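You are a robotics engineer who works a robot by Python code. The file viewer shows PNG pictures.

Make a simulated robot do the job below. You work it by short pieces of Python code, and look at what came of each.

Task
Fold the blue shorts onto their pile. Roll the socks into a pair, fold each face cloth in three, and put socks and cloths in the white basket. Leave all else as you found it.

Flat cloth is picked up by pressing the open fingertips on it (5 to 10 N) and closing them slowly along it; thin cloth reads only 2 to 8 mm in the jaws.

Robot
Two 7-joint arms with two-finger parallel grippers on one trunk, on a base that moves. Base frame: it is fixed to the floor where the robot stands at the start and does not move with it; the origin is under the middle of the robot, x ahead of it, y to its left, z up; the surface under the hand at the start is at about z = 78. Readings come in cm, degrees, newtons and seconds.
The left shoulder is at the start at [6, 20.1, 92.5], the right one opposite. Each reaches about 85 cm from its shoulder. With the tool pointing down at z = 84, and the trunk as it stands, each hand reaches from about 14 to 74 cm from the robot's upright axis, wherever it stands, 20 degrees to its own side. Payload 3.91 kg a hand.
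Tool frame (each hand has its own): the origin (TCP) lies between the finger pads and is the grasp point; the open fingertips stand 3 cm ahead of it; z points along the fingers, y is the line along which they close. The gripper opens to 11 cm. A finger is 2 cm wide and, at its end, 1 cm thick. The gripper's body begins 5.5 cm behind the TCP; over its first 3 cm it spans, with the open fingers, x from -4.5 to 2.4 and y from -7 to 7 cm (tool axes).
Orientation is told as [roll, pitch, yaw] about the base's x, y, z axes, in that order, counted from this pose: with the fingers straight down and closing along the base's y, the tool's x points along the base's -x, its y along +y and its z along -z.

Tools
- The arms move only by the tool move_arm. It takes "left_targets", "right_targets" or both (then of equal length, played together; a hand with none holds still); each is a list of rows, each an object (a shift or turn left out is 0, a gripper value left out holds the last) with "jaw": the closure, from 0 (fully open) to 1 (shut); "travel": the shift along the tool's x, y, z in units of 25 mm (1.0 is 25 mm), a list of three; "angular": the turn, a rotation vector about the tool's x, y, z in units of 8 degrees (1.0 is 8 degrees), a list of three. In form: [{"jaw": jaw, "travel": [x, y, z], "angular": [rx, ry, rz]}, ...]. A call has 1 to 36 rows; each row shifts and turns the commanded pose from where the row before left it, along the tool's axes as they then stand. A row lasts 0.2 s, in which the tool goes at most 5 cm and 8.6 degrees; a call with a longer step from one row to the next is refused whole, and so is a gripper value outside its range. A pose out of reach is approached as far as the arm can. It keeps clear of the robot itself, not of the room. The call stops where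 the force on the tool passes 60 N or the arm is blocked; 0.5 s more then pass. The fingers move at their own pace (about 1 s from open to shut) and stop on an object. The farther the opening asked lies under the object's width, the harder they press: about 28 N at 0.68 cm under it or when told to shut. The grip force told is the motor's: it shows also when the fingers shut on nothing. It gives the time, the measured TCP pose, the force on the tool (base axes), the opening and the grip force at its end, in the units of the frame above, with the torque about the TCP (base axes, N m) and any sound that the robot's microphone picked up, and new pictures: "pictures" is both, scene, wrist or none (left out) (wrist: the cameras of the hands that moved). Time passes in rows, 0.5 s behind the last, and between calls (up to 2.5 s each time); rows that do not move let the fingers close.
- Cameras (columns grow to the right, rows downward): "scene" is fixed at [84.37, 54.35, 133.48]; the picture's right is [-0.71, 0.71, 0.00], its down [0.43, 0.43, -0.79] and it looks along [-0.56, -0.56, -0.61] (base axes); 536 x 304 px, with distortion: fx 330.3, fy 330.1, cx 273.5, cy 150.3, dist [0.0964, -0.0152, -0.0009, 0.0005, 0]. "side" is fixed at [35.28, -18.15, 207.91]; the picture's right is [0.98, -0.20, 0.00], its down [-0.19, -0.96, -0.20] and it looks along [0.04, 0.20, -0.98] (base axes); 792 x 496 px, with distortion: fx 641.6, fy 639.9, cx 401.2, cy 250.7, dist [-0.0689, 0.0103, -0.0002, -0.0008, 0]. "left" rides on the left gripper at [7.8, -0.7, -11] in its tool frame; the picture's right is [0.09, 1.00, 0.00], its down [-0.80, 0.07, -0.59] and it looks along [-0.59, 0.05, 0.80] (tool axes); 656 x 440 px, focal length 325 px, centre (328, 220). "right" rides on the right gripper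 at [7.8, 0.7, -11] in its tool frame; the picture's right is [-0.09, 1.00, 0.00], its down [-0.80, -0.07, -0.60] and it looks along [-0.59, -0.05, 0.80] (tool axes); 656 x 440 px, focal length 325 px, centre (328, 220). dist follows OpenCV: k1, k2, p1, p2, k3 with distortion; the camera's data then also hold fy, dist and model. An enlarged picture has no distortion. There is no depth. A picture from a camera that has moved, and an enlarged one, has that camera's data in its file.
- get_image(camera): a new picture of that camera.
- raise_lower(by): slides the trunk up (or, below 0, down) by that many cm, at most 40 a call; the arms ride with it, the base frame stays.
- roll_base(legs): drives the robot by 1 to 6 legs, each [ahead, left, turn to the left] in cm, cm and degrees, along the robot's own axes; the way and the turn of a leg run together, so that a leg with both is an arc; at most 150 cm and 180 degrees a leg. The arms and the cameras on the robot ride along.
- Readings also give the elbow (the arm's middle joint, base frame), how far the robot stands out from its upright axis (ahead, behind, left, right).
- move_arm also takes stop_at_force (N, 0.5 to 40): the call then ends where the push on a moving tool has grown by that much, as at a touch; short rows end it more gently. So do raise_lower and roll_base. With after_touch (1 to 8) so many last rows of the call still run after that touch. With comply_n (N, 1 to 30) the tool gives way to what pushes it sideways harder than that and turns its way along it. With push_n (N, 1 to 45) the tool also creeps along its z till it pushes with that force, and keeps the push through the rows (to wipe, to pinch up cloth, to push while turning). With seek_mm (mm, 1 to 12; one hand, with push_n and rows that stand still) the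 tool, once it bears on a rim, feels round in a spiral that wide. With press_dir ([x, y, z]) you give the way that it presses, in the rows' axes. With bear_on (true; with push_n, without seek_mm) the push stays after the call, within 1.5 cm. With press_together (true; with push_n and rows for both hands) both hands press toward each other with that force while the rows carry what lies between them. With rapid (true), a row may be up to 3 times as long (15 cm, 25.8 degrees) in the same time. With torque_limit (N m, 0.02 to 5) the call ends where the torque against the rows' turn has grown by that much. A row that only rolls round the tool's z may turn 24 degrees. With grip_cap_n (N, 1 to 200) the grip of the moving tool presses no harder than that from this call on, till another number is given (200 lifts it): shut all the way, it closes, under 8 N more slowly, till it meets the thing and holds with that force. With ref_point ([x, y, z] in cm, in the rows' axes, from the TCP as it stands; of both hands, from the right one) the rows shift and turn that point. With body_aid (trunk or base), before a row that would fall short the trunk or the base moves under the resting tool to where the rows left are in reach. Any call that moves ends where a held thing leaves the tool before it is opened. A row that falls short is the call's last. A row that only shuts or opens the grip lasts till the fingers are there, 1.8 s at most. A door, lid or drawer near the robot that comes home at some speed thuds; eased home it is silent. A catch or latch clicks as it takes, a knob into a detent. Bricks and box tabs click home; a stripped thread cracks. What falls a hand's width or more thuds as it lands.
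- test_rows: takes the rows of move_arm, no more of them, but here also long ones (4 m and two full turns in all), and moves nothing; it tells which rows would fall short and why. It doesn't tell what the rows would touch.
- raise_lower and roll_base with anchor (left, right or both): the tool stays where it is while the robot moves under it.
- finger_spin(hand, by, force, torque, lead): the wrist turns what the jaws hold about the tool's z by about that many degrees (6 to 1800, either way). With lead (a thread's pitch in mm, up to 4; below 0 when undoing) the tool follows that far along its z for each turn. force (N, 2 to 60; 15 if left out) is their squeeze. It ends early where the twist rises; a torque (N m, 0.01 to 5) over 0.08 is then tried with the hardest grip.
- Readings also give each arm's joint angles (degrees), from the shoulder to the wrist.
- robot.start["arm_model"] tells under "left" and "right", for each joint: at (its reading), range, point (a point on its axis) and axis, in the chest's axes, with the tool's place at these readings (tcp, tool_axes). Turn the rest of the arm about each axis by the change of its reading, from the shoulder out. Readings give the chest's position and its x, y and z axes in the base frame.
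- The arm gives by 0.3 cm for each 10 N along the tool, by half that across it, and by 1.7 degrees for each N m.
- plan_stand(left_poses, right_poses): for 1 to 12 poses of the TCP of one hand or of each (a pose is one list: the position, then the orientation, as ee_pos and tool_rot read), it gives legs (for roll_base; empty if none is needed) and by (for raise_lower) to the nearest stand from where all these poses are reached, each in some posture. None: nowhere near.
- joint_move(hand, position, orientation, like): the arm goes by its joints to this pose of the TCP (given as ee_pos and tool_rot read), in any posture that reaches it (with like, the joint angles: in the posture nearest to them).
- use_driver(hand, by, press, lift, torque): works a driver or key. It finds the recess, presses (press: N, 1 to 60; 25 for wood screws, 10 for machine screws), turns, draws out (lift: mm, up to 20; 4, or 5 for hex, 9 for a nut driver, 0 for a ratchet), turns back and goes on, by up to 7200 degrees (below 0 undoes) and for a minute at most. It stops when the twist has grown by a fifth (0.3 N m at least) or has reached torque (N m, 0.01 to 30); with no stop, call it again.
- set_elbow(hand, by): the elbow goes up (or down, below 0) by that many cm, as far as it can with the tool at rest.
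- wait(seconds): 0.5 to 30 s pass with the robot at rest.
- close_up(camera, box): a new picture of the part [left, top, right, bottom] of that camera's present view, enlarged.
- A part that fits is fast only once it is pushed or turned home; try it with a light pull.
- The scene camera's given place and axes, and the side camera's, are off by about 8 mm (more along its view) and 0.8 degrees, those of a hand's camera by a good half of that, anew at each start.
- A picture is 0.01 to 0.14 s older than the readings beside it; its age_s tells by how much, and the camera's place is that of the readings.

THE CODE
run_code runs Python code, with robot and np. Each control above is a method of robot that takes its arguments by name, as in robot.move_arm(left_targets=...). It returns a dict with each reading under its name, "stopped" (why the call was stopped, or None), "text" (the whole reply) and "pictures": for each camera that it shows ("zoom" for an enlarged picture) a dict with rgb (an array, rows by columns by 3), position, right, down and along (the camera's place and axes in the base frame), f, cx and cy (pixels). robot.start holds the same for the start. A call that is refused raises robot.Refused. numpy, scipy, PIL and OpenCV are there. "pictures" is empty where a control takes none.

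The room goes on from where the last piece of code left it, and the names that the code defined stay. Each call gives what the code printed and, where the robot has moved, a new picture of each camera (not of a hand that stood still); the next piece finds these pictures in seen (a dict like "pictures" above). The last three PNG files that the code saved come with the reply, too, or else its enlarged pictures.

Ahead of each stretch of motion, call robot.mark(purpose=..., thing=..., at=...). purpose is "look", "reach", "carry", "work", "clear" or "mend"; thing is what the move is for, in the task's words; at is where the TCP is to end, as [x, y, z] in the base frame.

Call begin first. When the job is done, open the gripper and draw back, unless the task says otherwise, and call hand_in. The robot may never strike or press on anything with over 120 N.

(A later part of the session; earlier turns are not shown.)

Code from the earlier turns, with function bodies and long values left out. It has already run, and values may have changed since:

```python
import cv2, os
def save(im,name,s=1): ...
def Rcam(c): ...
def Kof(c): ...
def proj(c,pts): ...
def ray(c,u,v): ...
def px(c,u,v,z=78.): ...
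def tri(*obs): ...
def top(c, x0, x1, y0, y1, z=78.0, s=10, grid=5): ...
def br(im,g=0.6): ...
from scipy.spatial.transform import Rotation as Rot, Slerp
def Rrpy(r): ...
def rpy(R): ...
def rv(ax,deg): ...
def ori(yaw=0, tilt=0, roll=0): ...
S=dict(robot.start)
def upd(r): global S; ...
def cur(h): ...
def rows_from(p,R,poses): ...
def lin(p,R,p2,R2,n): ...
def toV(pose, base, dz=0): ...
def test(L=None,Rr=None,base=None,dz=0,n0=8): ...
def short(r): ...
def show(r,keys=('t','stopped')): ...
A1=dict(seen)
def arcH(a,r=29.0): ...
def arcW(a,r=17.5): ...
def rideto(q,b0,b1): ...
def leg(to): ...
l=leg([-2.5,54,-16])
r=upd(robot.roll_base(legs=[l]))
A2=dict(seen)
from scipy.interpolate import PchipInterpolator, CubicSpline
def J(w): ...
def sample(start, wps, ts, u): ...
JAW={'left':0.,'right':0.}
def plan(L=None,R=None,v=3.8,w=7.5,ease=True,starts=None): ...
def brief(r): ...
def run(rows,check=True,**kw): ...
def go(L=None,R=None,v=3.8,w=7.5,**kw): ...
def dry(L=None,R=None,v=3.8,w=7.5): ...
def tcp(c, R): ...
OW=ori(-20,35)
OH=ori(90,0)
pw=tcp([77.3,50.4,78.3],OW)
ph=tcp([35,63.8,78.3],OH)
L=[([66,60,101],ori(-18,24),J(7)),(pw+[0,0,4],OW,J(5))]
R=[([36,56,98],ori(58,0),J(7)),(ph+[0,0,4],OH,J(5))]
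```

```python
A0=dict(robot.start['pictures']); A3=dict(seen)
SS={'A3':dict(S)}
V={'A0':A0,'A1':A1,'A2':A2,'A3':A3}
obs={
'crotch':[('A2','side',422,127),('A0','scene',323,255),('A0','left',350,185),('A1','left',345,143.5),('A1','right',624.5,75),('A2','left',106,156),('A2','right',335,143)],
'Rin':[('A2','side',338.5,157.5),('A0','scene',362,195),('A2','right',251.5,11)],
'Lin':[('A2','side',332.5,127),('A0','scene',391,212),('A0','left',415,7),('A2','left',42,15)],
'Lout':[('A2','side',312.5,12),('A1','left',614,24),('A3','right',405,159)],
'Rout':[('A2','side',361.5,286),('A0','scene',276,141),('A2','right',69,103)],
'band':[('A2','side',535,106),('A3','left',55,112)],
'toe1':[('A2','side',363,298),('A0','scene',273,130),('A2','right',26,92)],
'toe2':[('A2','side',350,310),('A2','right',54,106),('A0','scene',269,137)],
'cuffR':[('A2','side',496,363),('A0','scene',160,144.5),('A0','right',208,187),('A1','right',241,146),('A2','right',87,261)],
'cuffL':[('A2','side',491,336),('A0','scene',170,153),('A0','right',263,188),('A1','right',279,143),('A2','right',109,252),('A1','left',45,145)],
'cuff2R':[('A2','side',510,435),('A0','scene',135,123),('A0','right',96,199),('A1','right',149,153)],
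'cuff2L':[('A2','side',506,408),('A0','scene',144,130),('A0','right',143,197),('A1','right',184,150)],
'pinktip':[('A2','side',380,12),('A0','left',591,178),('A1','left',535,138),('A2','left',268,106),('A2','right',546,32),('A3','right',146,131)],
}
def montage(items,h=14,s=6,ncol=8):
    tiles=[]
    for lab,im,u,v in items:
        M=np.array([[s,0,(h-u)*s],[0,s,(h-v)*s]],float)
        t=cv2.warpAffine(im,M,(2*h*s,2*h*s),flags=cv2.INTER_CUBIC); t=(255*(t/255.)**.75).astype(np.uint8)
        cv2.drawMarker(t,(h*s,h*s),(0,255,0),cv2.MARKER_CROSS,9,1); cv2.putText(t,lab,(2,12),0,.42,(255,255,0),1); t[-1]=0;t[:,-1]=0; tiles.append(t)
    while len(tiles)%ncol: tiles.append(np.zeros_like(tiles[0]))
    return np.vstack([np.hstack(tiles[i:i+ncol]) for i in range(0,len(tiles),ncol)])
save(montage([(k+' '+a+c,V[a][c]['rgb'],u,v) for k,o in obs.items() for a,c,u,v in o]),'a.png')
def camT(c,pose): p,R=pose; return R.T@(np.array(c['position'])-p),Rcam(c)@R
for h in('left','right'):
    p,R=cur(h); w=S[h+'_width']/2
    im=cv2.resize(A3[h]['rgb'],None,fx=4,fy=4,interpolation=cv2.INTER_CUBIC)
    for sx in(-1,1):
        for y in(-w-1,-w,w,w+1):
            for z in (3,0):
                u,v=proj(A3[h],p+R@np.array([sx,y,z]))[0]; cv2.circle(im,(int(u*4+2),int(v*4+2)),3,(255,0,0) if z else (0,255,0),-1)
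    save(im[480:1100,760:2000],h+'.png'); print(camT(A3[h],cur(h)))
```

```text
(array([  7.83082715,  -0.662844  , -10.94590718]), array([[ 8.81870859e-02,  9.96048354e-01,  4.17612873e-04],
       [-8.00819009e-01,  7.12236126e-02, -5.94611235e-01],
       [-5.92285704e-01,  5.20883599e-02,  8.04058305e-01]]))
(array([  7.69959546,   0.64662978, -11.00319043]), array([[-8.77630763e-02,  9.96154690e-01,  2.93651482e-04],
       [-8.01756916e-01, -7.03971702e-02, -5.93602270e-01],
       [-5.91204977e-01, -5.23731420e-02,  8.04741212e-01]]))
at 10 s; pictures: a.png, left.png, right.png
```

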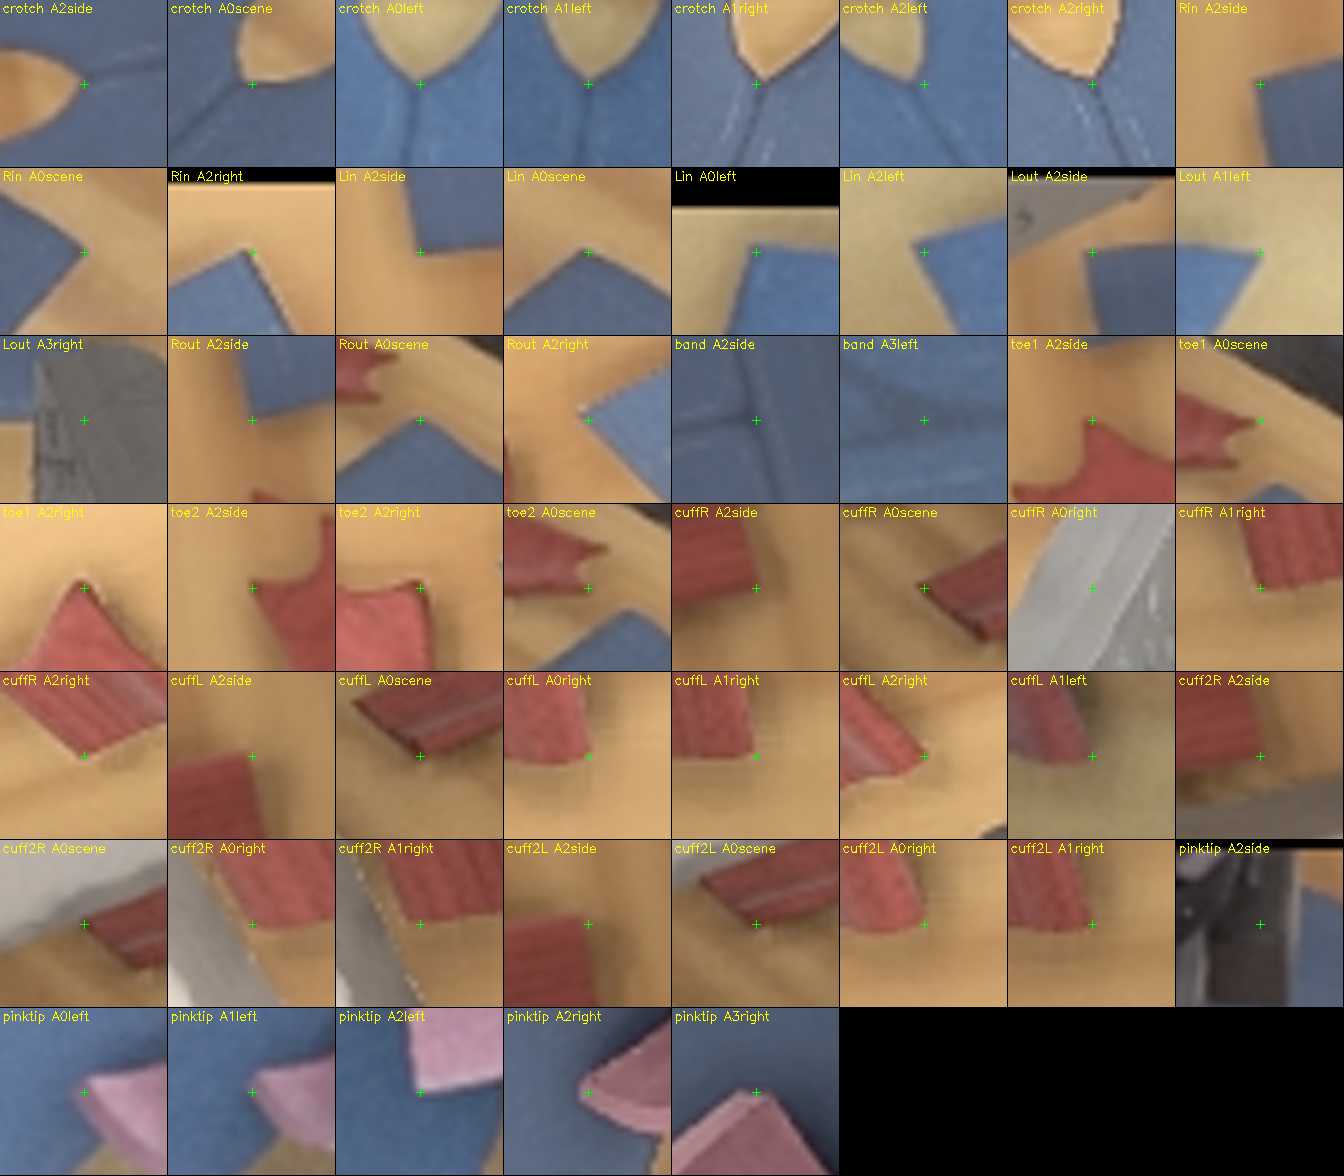

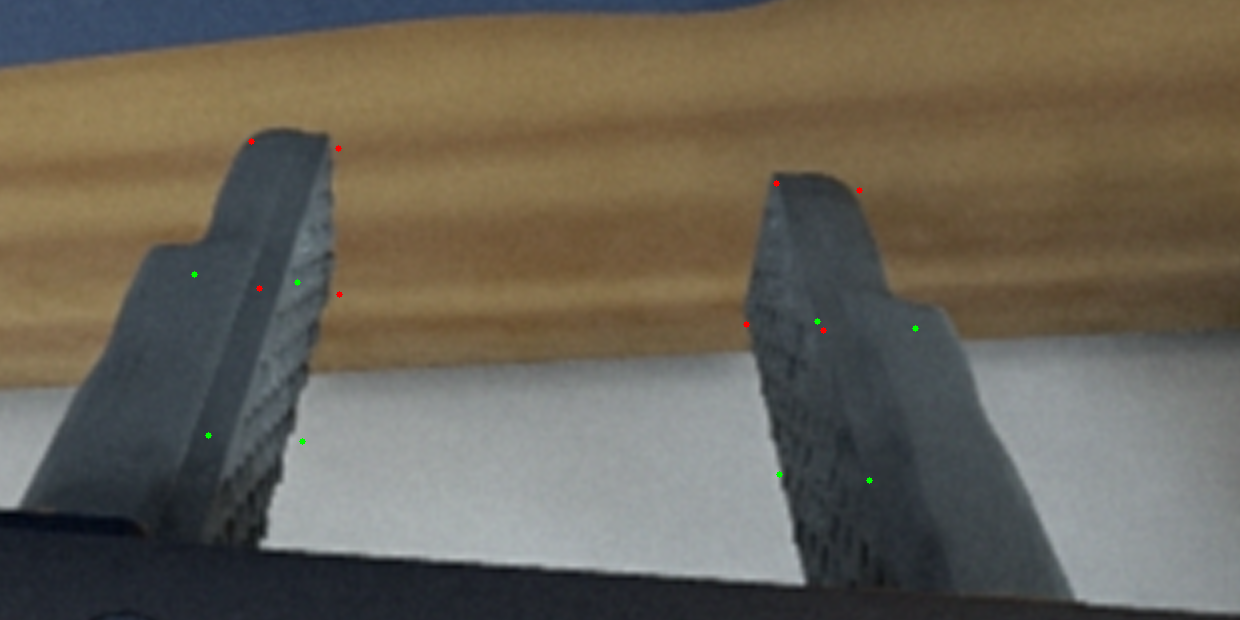

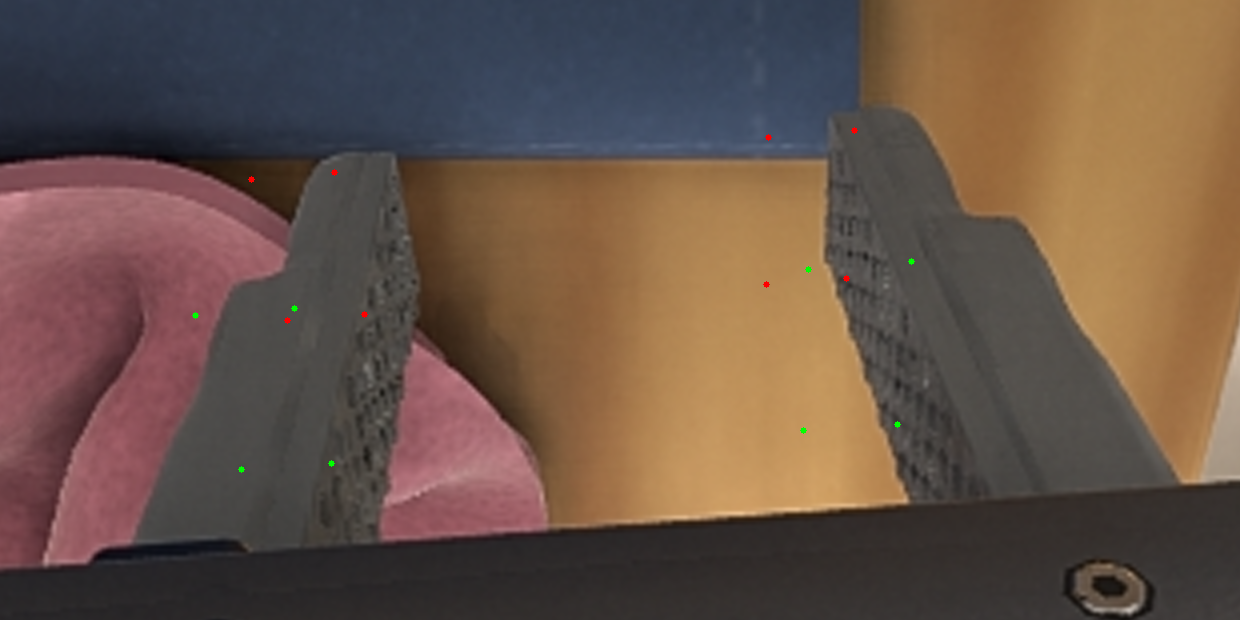

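```python
from scipy.optimize import least_squares
obs={
'crotch':[('A2','side',421.5,127),('A0','scene',321.5,254),('A0','left',349.8,184.3),('A1','left',345,142.7),('A1','right',625.3,74.3),('A2','left',104,155.3),('A2','right',335,142)],
'Rin':[('A2','side',338,157.3),('A0','scene',362,194.7),('A2','right',250.5,10.5)],
'Lin':[('A2','side',332.3,127.3),('A0','scene',390.5,211.5),('A0','left',414.5,5.8),('A2','left',40,13.7)],
'Lout':[('A2','side',311.5,12),('A1','left',614.3,24.3),('A3','right',404,159)],
'Rout':[('A2','side',361.3,285.7),('A0','scene',276,140.7),('A2','right',68,101.7)],
'toe1':[('A2','side',362.7,297.7),('A0','scene',272.5,130),('A2','right',25.5,90.3)],
'cuffR':[('A2','side',496,362.5),('A0','scene',159.3,144),('A1','right',240.7,146),('A2','right',87,261)],
'cuffL':[('A2','side',490.7,335.7),('A0','right',263,188.7),('A1','right',278.5,143),('A2','right',109,252),('A1','left',44.3,146)],
'cuff2R':[('A2','side',510.3,435),('A0','scene',135,122.7),('A0','right',95.5,199),('A1','right',148.5,153)],
'pinktip':[('A0','left',590.3,176.5),('A1','left',534.7,136.7),('A2','left',267.3,106),('A2','right',544.5,31),('A3','right',146.5,130.7)],
}
tips={'left':[([1,-2.59,3],271.75,153.25),([1,2.59,3],383,163),([-1,2.59,3],376,198.5),([1,-5.5,3],209.75,147.75),([1,5.5,3],442.25,167.75)],
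      'right':[([1,-2.555,3],288.25,158),([1,2.555,3],396.75,148.25),([-1,-2.555,3],294.5,192.5),([-1,2.555,3],396,184),([1,-5.5,3],229.5,164),([1,5.5,3],460.5,143)]}
names=['left','right','side','scene']
def corr(c,d):
    R=Rcam(c); c2=dict(c); c2['position']=np.array(c['position'])+R.T@d[:3]
    R2=Rot.from_rotvec(np.radians(d[3:])).as_matrix()@R
    c2['right'],c2['down'],c2['along']=R2; return c2
def nomcam(h):
    sg=-1 if h=='left' else 1
    Rm=camT(A3[h],cur(h))[1]
    return dict(position=np.array([7.8,0.7*sg,-11]),right=Rm[0],down=Rm[1],along=Rm[2],f=324.8,cx=328.,cy=220.)
NC={h:nomcam(h) for h in('left','right')}
keys=list(obs)
x0=np.r_[np.zeros(24),np.concatenate([tri(*[(V[a][c],u,v) for a,c,u,v in obs[k]])[0] for k in keys])]
def res(x):
    D={n:x[6*i:6*i+6] for i,n in enumerate(names)}; out=[]
    for j,k in enumerate(keys):
        for a,c,u,v in obs[k]: out+=list((proj(corr(V[a][c],D[c]),x[24+3*j:27+3*j])[0]-[u,v])/(0.7 if c in('side','scene') else 1.2))
    for h in tips:
        for p,u,v in tips[h]: out+=list((proj(corr(NC[h],D[h]),p)[0]-[u,v])/1.5)
    for n in names: out+=list(D[n]/(0.45 if n in('left','right') else 0.8))
    return np.array(out)
sol=least_squares(res,x0,loss='soft_l1'); x=sol.x
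CAL={n:x[6*i:6*i+6] for i,n in enumerate(names)}
for n in names: print(n,np.round(CAL[n],2))
for j,k in enumerate(keys): print(k,np.round(x[24+3*j:27+3*j],2))
print(np.round(np.abs(res(x)).max(),2),np.round(np.sqrt(np.mean(res(x)**2)),2))
def C(pics,n): return corr(pics[n],CAL[n])
def zoom(n,box): return corr(robot.close_up(camera=n,box=box)['pictures']['zoom'],CAL[n])
a=top(C(A3,'left'),68,88,40,62,z=78.6,s=28,grid=2); b=top(C(A3,'right'),26,46,54,76,z=78.6,s=28,grid=2)
save(np.hstack([a,b]),'a.png')
save(top(C(A2,'side'),15,100,-45,70,z=78.5,s=11),'b.png')
```

```text
left [ 0.04  0.2  -0.   -0.38 -0.22  0.03]
right [-0.73  0.41 -0.06 -0.24  0.24 -0.29]
side [-0.04 -0.01  0.21  0.09 -0.08  0.52]
scene [0.2  0.38 0.97 0.31 0.13 0.79]
crotch [50.13 33.72 77.78]
Rin [31.3  30.24 77.96]
Lin [31.23 37.2  77.89]
Lout [31.16 65.66 78.  ]
Rout [31.31  2.09 78.31]
toe1 [29.62 -0.52 80.11]
cuffR [ 54.95 -18.36  78.35]
cuffL [ 54.98 -12.87  78.26]
cuff2R [ 54.68 -32.64  78.26]
pinktip [46.18 62.27 78.31]
11.06 1.56
at 10 s; pictures: a.png, b.png
```

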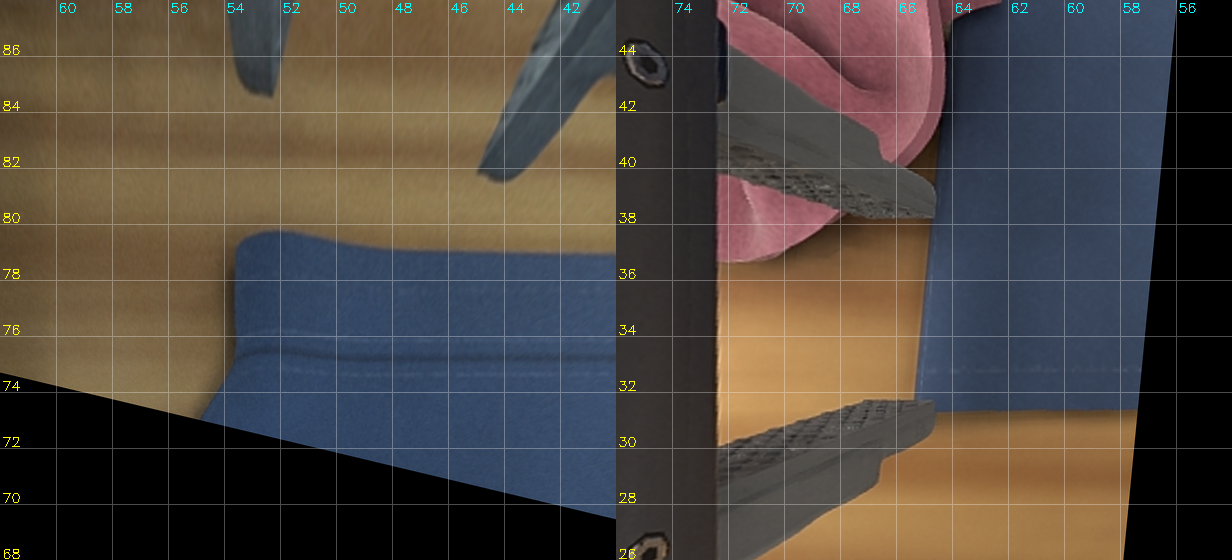

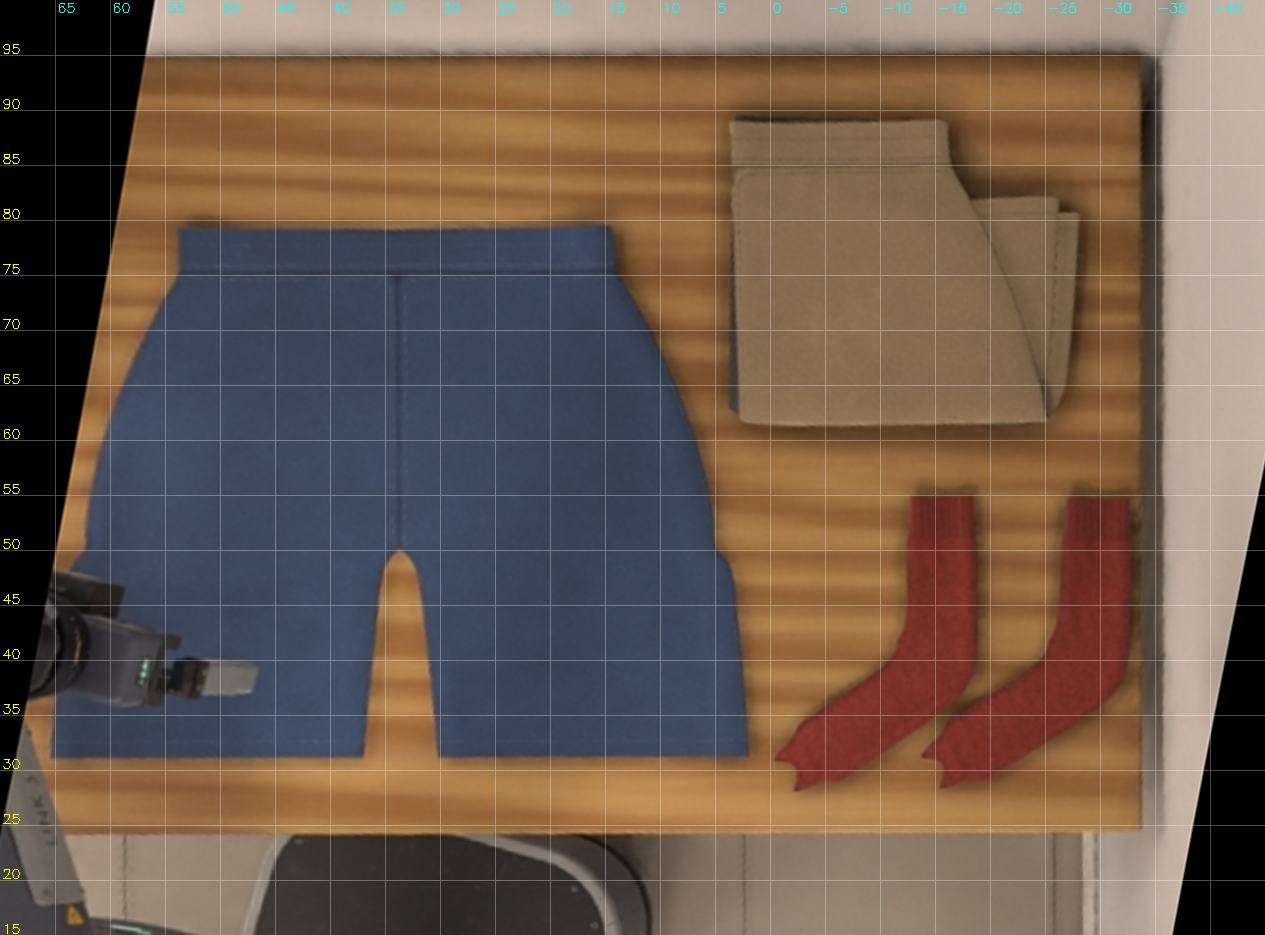

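```python
Z=lambda n,j=None:[dict(travel=[0,0,0],angular=[0,0,0],**({'jaw':j} if j is not None else {})) for _ in range(n)]
pw=tcp([77.0,50.4,78.5],OW); ph=tcp([35,63.7,78.5],OH)
go([(pw,OW)],[(ph,OH)],v=1.5)
r=run({'left':Z(7),'right':Z(7)},push_n=7)
```

```text
t 12.8 stopped None
  left [76.0, 50.77, 81.42] [-0.2, -35.3, -19.8] F [1.6, 0.0, 0.5] w 5.0 g 0.0 elb [41.0, 66.2, 115.4]
  right [35.04, 63.66, 81.51] [-0.3, -0.1, 89.9] F [0.1, 0.0, 0.4] w 4.93 g 0.0 elb [26.4, 40.9, 121.8]
   left joints allow a turn about the tool's z of: [200.0, -120.0]
   right joints allow a turn about the tool's z of: [160.0, -160.0]
   robot x, y, heading: [-2.04, 53.7, -15.9]
t 14.3 stopped None
  left [76.18, 50.66, 81.34] [-0.3, -35.4, -19.9] F [-2.2, 0.7, 7.6] w 4.97 g 0.0 elb [41.2, 66.2, 114.9]
  right [35.02, 63.7, 81.25] [0.0, 0.0, 90.0] F [0.0, 0.0, 7.4] w 4.9 g 0.0 elb [26.6, 40.9, 121.5]
   left joints allow a turn about the tool's z of: [200.0, -110.0]
   right joints allow a turn about the tool's z of: [150.0, -160.0]
   robot x, y, heading: [-2.04, 53.7, -15.9]
at 14 s; pictures: scene, right, left, side
```

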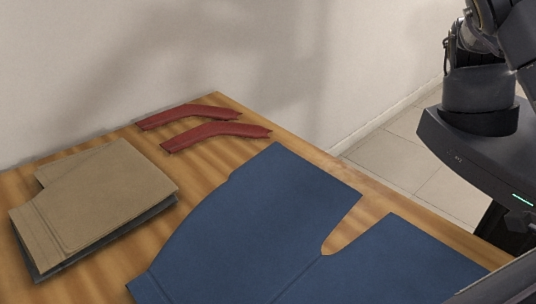

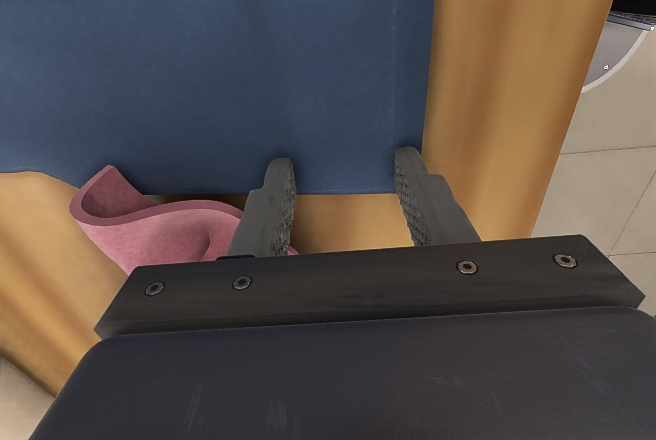

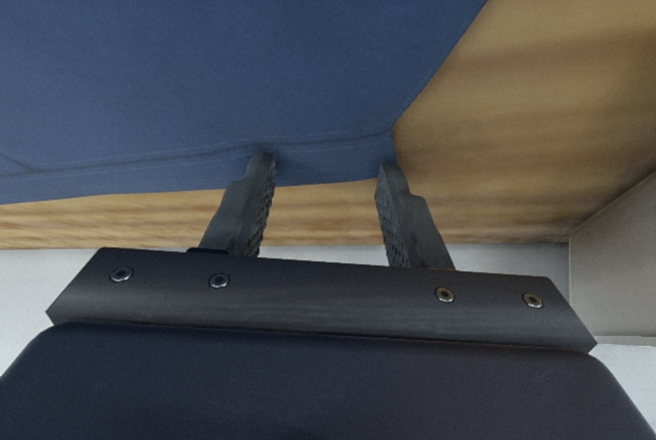

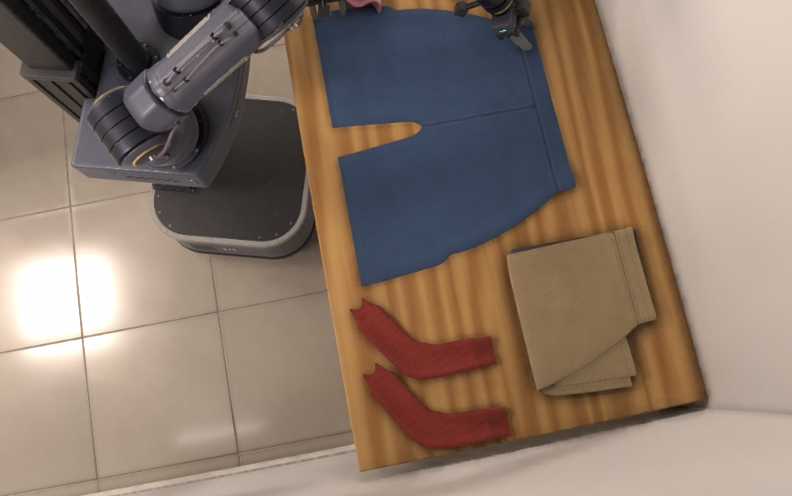

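```python
def closing(w0,step=0.7):
    ws=np.arange(w0-step,1.45,-step)
    return [dict(travel=[0,0,0],angular=[0,0,0],jaw=J(w)) for w in ws]+Z(2,1.0)
r=run({'left':closing(5),'right':closing(5)},push_n=7)
```

```text
t 21.9 stopped None
  left [76.27, 50.52, 81.34] [-0.3, -35.7, -19.8] F [-1.6, -0.6, 8.4] w 0.7 g 8.2 elb [41.2, 66.0, 114.9]
  right [35.09, 63.62, 81.26] [-0.3, -0.2, 90.3] F [2.1, -0.3, 6.2] w 0.66 g 6.7 elb [26.5, 40.8, 121.6]
   left joints allow a turn about the tool's z of: [200.0, -110.0]
   right joints allow a turn about the tool's z of: [150.0, -160.0]
   robot x, y, heading: [-2.04, 53.7, -15.9]
at 22 s; pictures: scene, right, left, side
```

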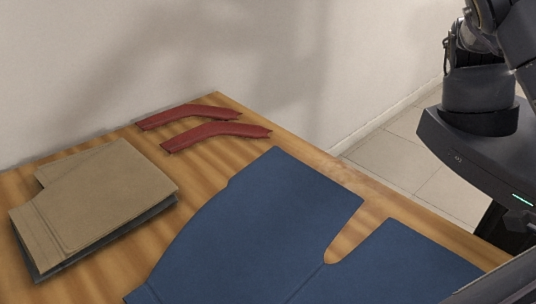

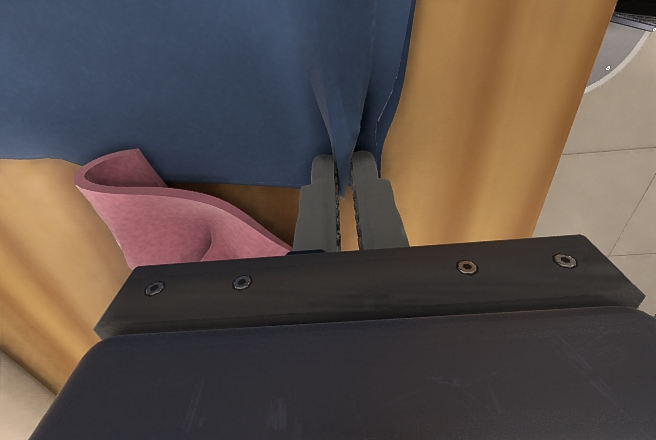

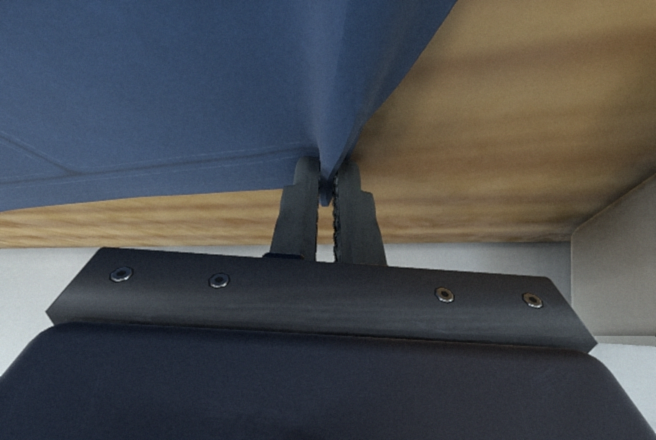

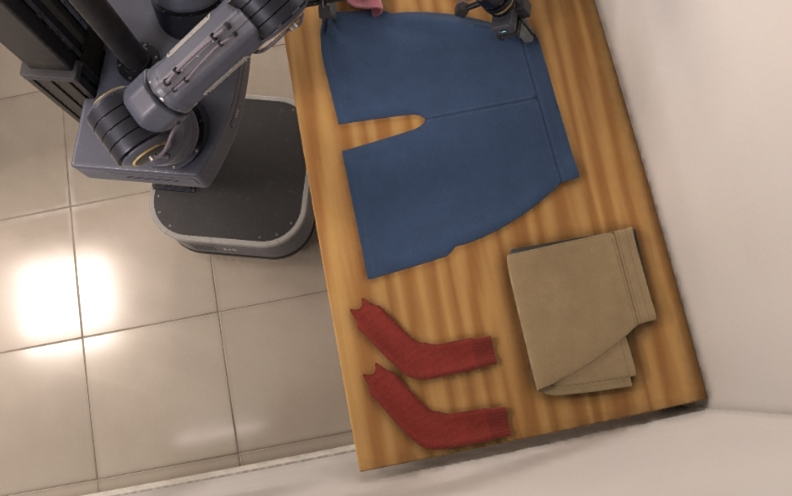

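```python
print(r['text'])
A4=dict(seen)
save(top(C(A4,'side'),22,90,-10,70,z=78.3,s=15),'a.png')
```

```text
t: 21.9
left_ee_pos: [76.27, 50.52, 81.34]
left_tool_rot: [-0.3, -35.7, -19.8]
left_wrist_force: [-1.6, -0.6, 8.4]
left_mean force: [-1.5, -0.85, 7.62]
left_moment: [-0.05, 0.09, -0.01]
left_width: 0.7
left_gripper_force: 8.2
left_joint angles: [0.7, 72.5, -3.1, 51.2, -28.8, 22.1, 12.5]
left_elbow: [41.2, 66.0, 114.9]
right_ee_pos: [35.09, 63.62, 81.26]
right_tool_rot: [-0.3, -0.2, 90.3]
right_wrist_force: [2.1, -0.3, 6.2]
right_mean force: [1.7, -0.41, 6.9]
right_moment: [-0.06, -0.04, 0.02]
right_width: 0.66
right_gripper_force: 6.7
right_joint angles: [-39.1, 73.3, 21.2, 84.2, -45.7, 50.4, -20.2]
right_elbow: [26.5, 40.8, 121.6]
left joints allow a turn about the tool's z of: [200.0, -110.0]
right joints allow a turn about the tool's z of: [150.0, -160.0]
trunk travel left (down, up): [-49.9, 9.1]
robot x, y, heading: [-2.04, 53.7, -15.9]
stands out: [79.0, 29.0, 30.0, 30.0]
chest position: [-2.02, 53.55, 105.47]
chest axes: [[0.9612, -0.276, -0.0016], [0.276, 0.9612, -0.0006], [0.0017, 0.0002, 1.0]]
at 22 s; pictures: a.png
```

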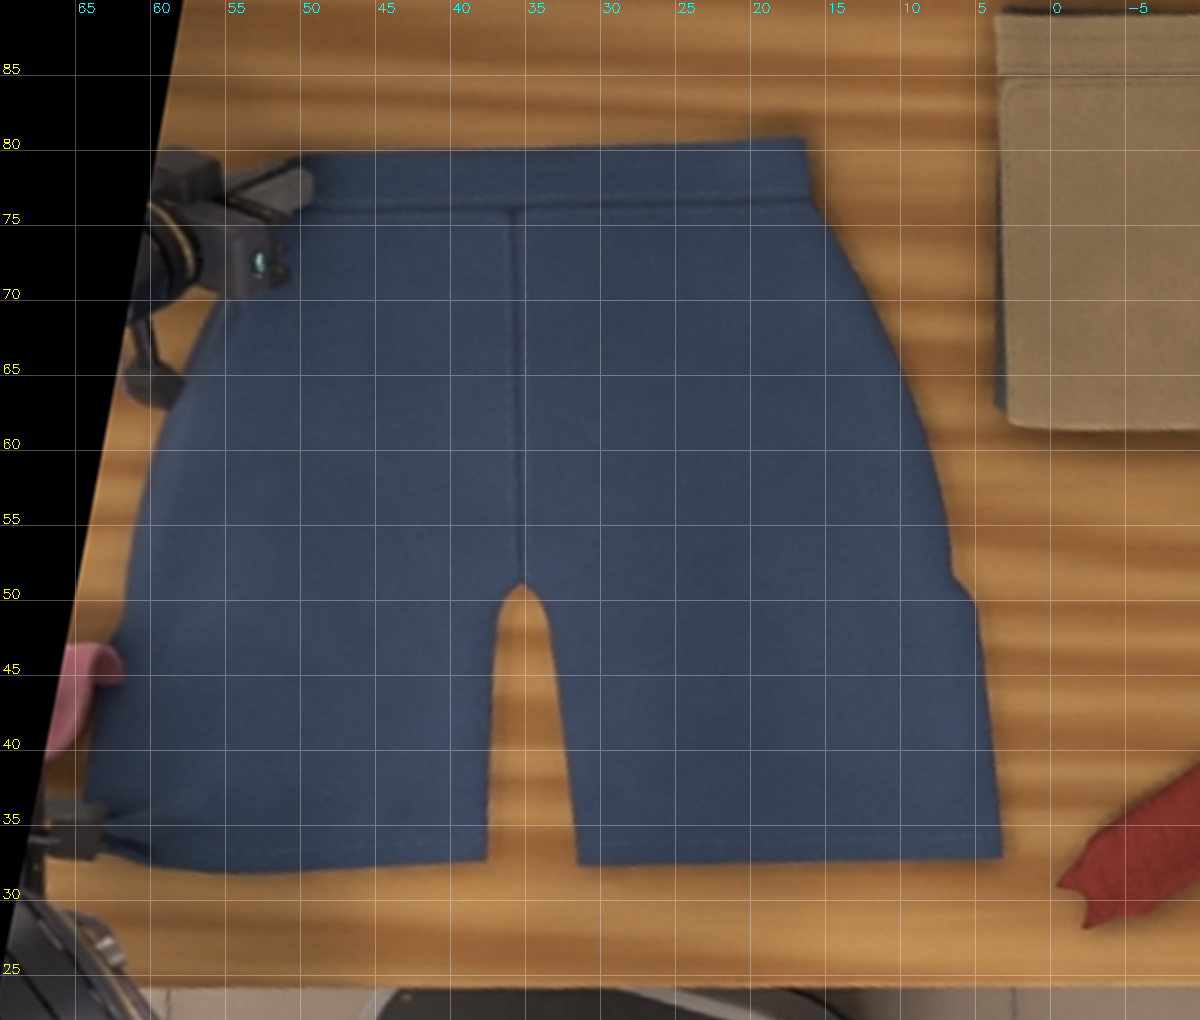

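```python
def tipTCP(c,R): return np.array(c,float)-3*R[:,2]
pL,RL=cur('left'); pR,RR=cur('right')
tW=pL+3*RL[:,2]; tH=pR+3*RR[:,2]; print(tW,tH)
def aW(a,dx=0,dz=0):
    r=tW[1]-35.8-1.3*np.sin(np.radians(a)); return np.array([tW[0]+0.6*a/180+dx,35.8+r*np.cos(np.radians(a)),tW[2]+dz+r*np.sin(np.radians(a))])
def aH(a,dx=0,dz=0):
    r=tH[1]-34.8-2.0*np.sin(np.radians(a)); return np.array([tH[0]+1.2*a/180+dx,34.8+r*np.cos(np.radians(a)),tH[2]+dz+r*np.sin(np.radians(a))])
def PW(a,phi,**k): R=rv([1,0,0],phi)@RL; return (tipTCP(aW(a,**k),R),R,1.)
def PH(a,phi,**k): R=rv([1,0,0],phi)@RR; return (tipTCP(aH(a,**k),R),R,1.)
fr=np.array([.25,.5,.75,1])
L1=[PW(50*f,6*f,dx=-0.7*f) for f in fr]; R1=[PH(56*f,0,dx=-0.7*f) for f in fr]
dry(L1,R1,v=2.6)
b0=S['robot x, y, heading']; b1=[-0.3,13.7,0]
l1=rideto(L1[-1],b0,b1); r1=rideto(R1[-1],b0,b1); print(l1[0]+3*l1[1][:,2],r1[0]+3*r1[1][:,2])
for phi in (35,45,55):
    L2=[l1]+lin(l1[0],l1[1],*PW(180,phi,dz=1.5)[:2],6); R2=[r1]+lin(r1[0],r1[1],*PH(180,38,dz=1.5)[:2],6)
    print(phi,short(test(L2,R2,base=b1,n0=10)))
```

```text
[77.91178467 49.91222627 78.90378281] [35.10565285 63.63055391 78.2600594 ]
12 rows every row is in reach
[78.67411451 26.35072607 88.95150401] [ 36.12545278  20.22331954 100.78706524]
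35 OK
45 OK
55 left hand would fall short: row 16 (row 16: joint 4 at its end (1 is at the shoulder); short by 1.1 cm and 5.0 degrees
at 22 s; pictures: scene, side
```

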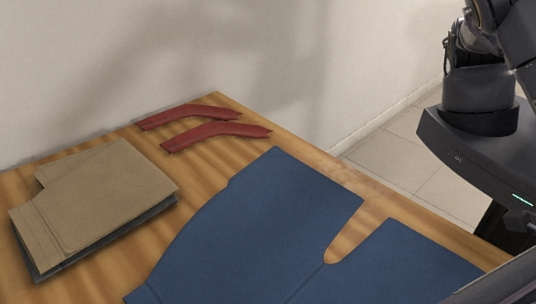

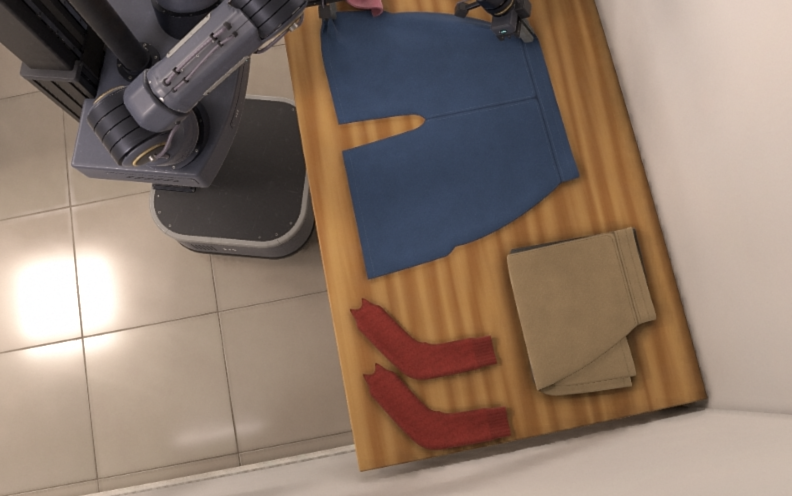

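```python
robot.mark(purpose='work',thing='blue shorts, fold left leg onto right leg',at=[36.3,4.5,82])
go(L1,R1,v=2.6)
```

```text
t 25.5 stopped None
  left [75.82, 44.55, 91.0] [6.8, -33.1, -23.9] F [-1.1, -0.3, -0.8] w 0.66 g 6.8 elb [40.7, 65.6, 116.1]
  right [34.74, 49.97, 103.46] [-0.2, -0.3, 90.3] F [2.3, 0.1, -1.5] w 0.56 g 4.1 elb [16.1, 26.4, 133.3]
   left joints allow a turn about the tool's z of: [200.0, -150.0]
   right joints allow a turn about the tool's z of: [280.0, -150.0]
   robot x, y, heading: [-2.04, 53.7, -15.9]
at 26 s; pictures: scene, right, left, side
```

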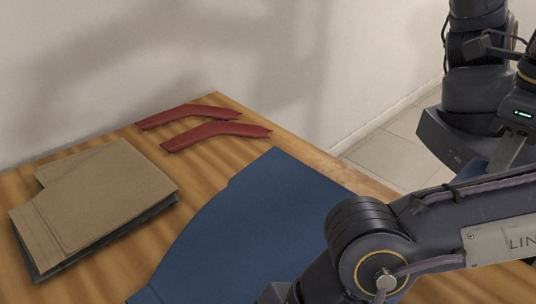

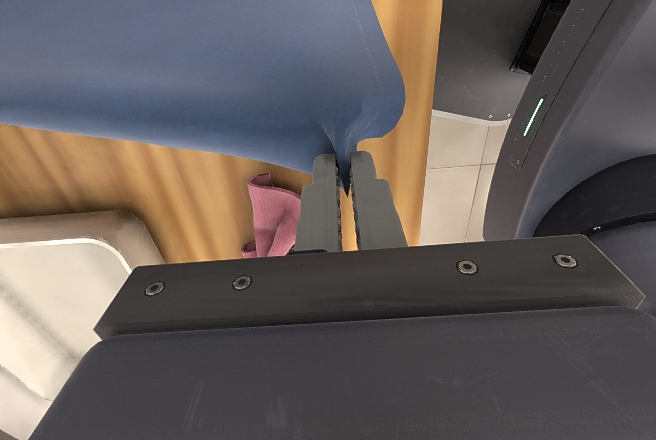

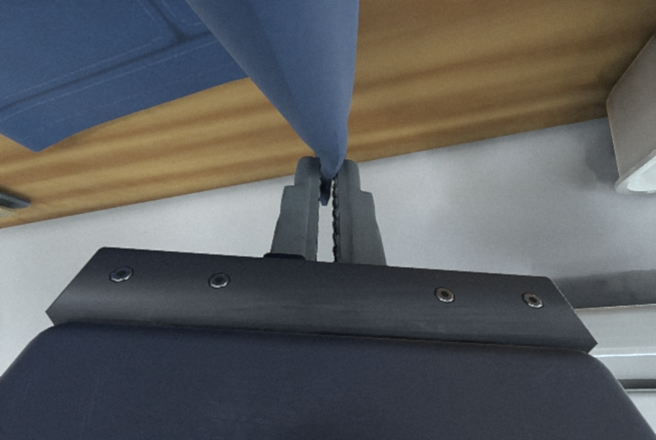

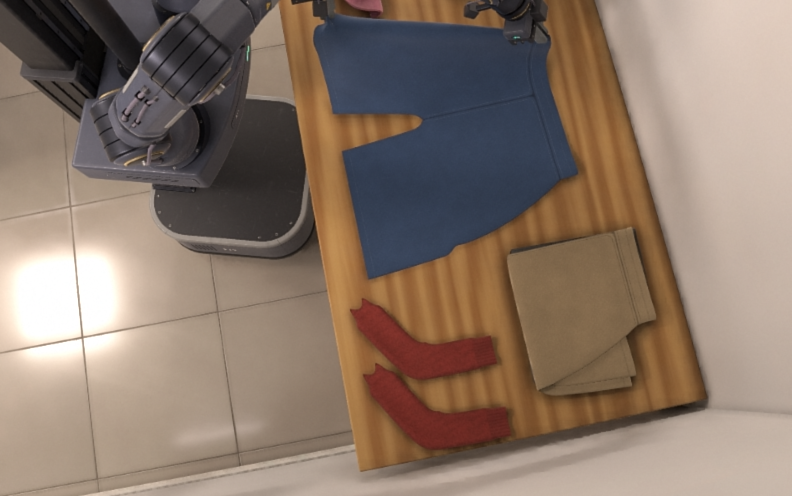

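```python
l=leg([-0.5,13.7,0]); print(l)
r=upd(robot.roll_base(legs=[l])); brief(r)
```

```text
[7.080251320826685, -39.52928815746321, 15.9]
t 28.7 stopped None
  left [76.77, 26.41, 90.98] [6.8, -33.1, -8.0] F [-0.8, -0.5, -0.7] w 0.63 g 6.8 elb [37.2, 37.1, 116.2]
  right [35.82, 20.43, 103.44] [-0.1, -0.3, 106.1] F [2.2, 0.4, -1.3] w 0.56 g 4.2 elb [24.4, -7.3, 133.3]
   robot x, y, heading: [-0.83, 13.8, -0.2]
at 29 s; pictures: scene, right, left, side
```

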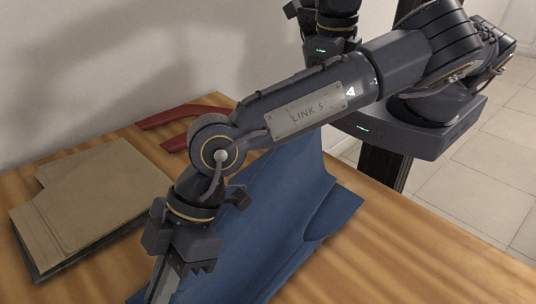

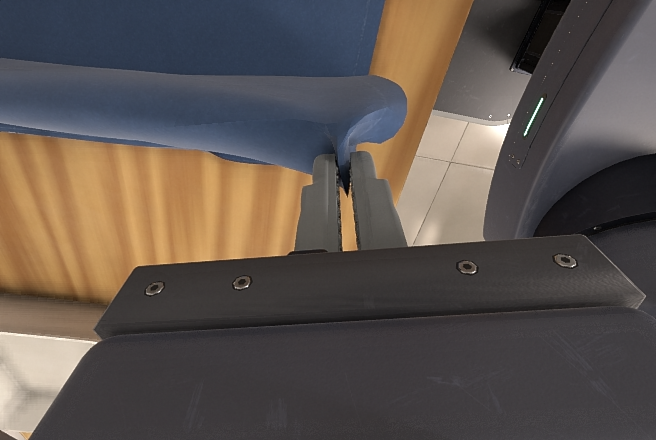

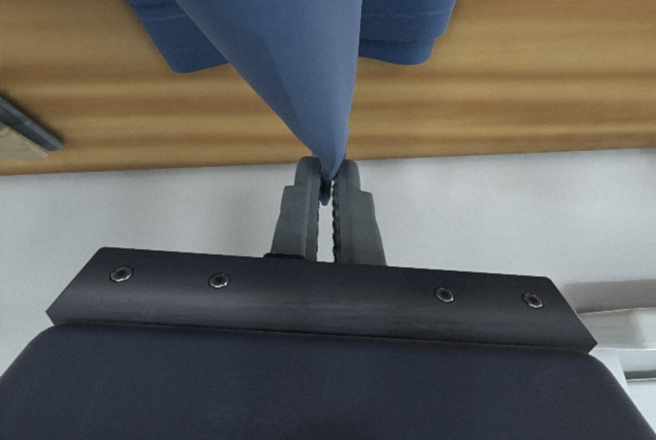

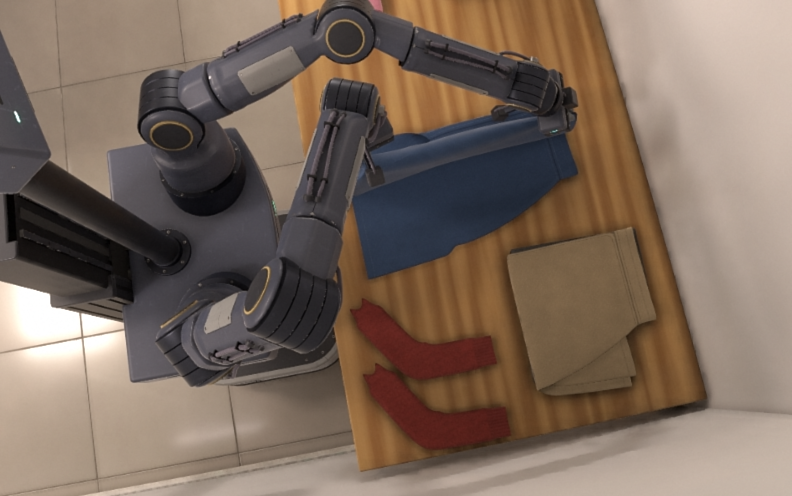

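```python
L2=[PW(145,22,dz=0.6),PW(160,36,dz=1.2),PW(172,45,dz=1.6)]
R2=[PH(138,14,dz=0.5),PH(156,28,dz=1.2),PH(174,37,dz=1.6)]
for q in L2+R2: print(np.round(q[0],1),np.round(rpy(q[1])))
go(L2,R2,v=2.4)
z=zoom('side',[320,80,600,300]); save(z,'a.png',1.5)
z=zoom('scene',[110,120,400,304]); save(z,'b.png',2)
```

```text
[76.8 24.5 89.7] [ 23. -26. -32.]
[76.8 22.  87.1] [ 35. -18. -37.]
[76.8 20.7 84.6] [ 43. -13. -38.]
[ 36.   13.6 100.1] [ -0. -14.  90.]
[36.1  7.8 93.5] [ -0. -28.  90.]
[36.2  4.5 85.2] [ -1. -37.  90.]
t 32.1 stopped None
  left [76.8, 20.46, 84.59] [42.6, -12.2, -38.6] F [-2.0, -2.8, -1.3] w 0.66 g 7.9 elb [37.8, 24.3, 106.7]
  right [36.36, 4.48, 85.28] [-0.9, -37.4, 90.5] F [4.5, 2.1, 0.5] w 0.63 g 6.4 elb [24.8, -27.3, 123.4]
   left joints allow a turn about the tool's z of: [180.0, -160.0]
   right joints allow a turn about the tool's z of: [330.0, -140.0]
   robot x, y, heading: [-0.83, 13.81, -0.2]
at 32 s; pictures: scene, right, left, side, a.png, b.png
```

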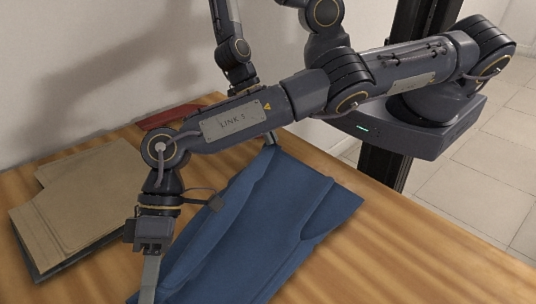

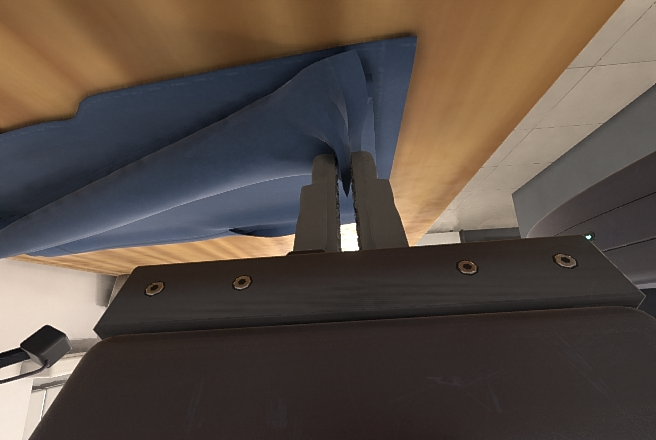

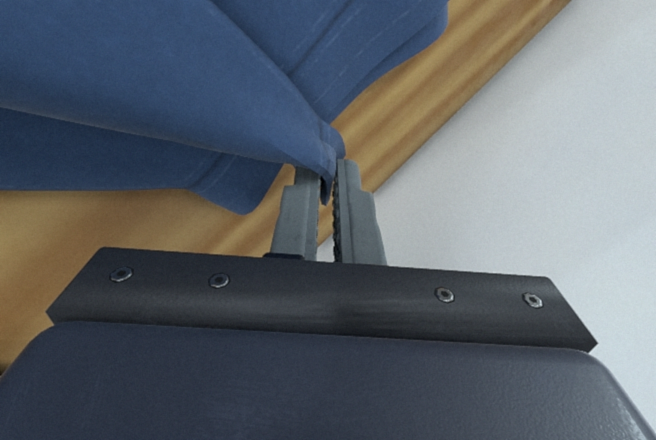

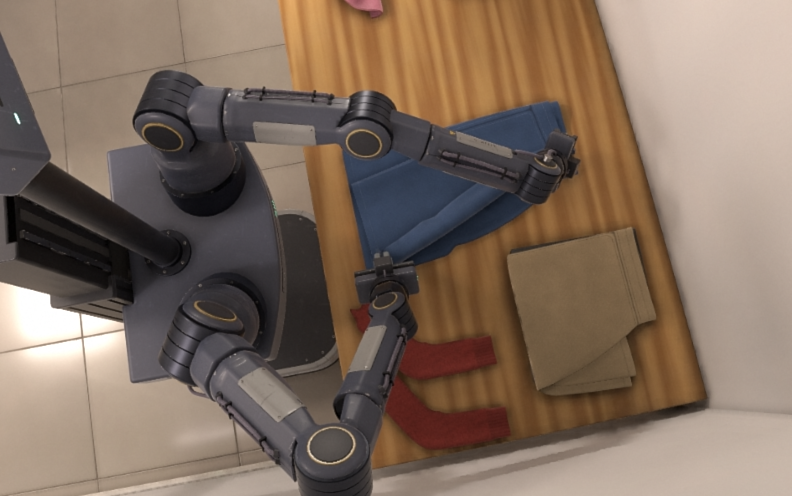

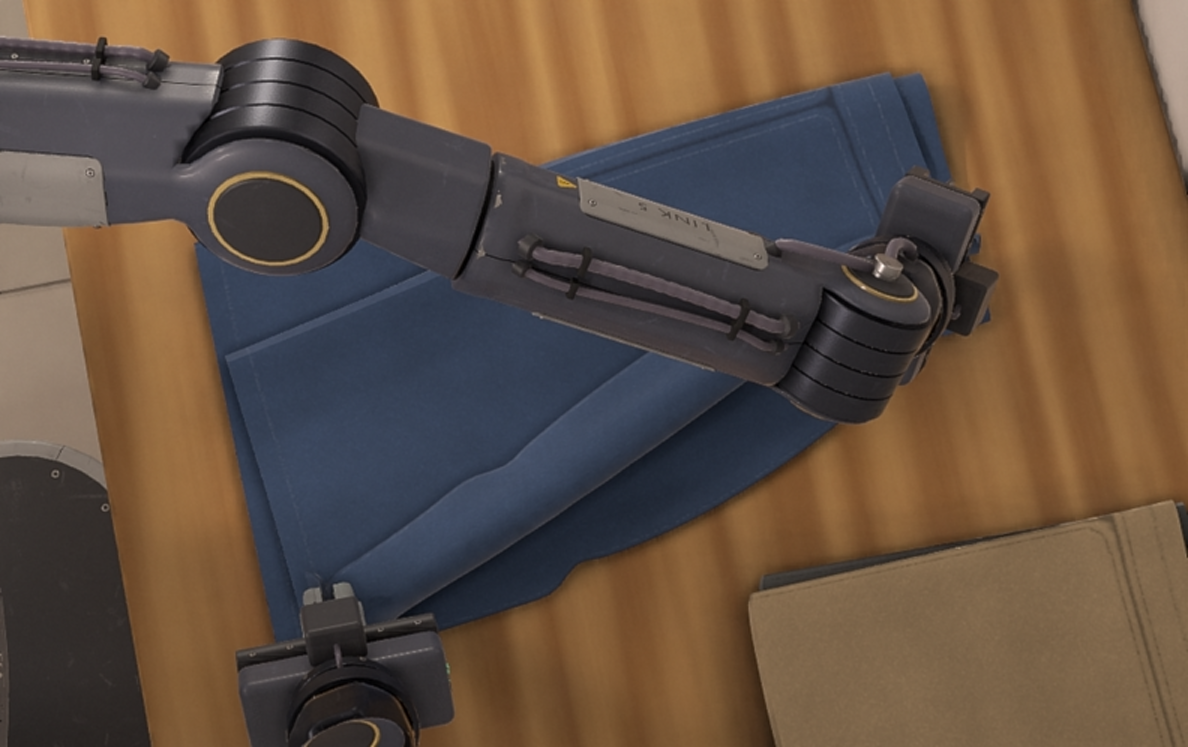

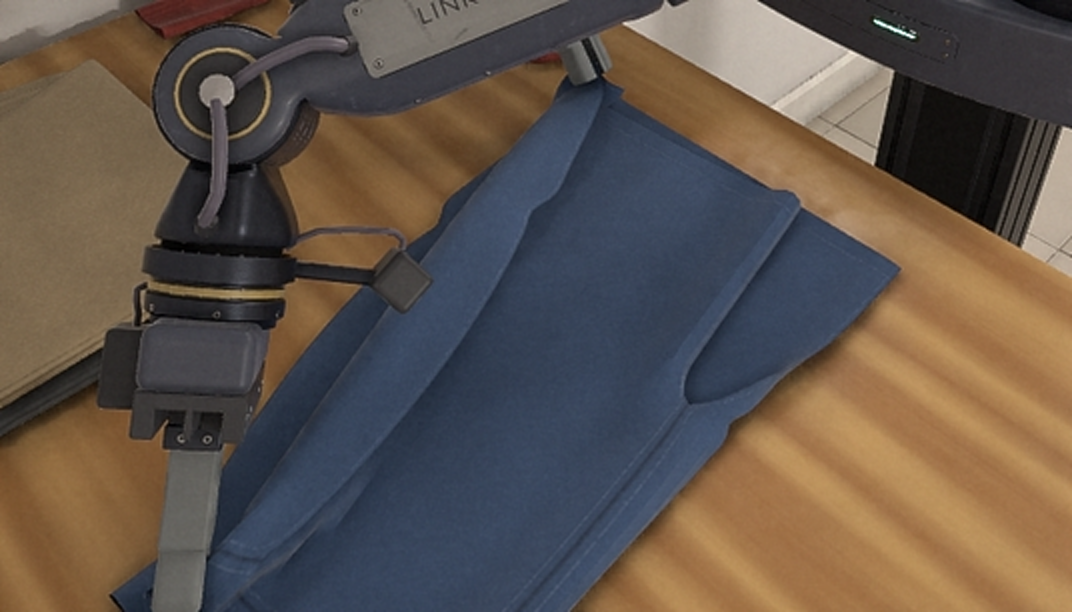

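```python
A5=dict(seen)
a=top(zoom('side',[320,80,600,300]),26,88,-4,42,z=78.8,s=14); b=top(zoom('scene',[110,120,400,304]),26,88,-4,42,z=78.8,s=14)
save(np.hstack([a,b]),'a.png')
save(br(zoom('right',[150,20,470,250]),.7),'b.png',1.8); save(br(zoom('left',[140,20,470,250]),.7),'c.png',1.8)
```

```text
at 32 s; pictures: a.png, b.png, c.png
```

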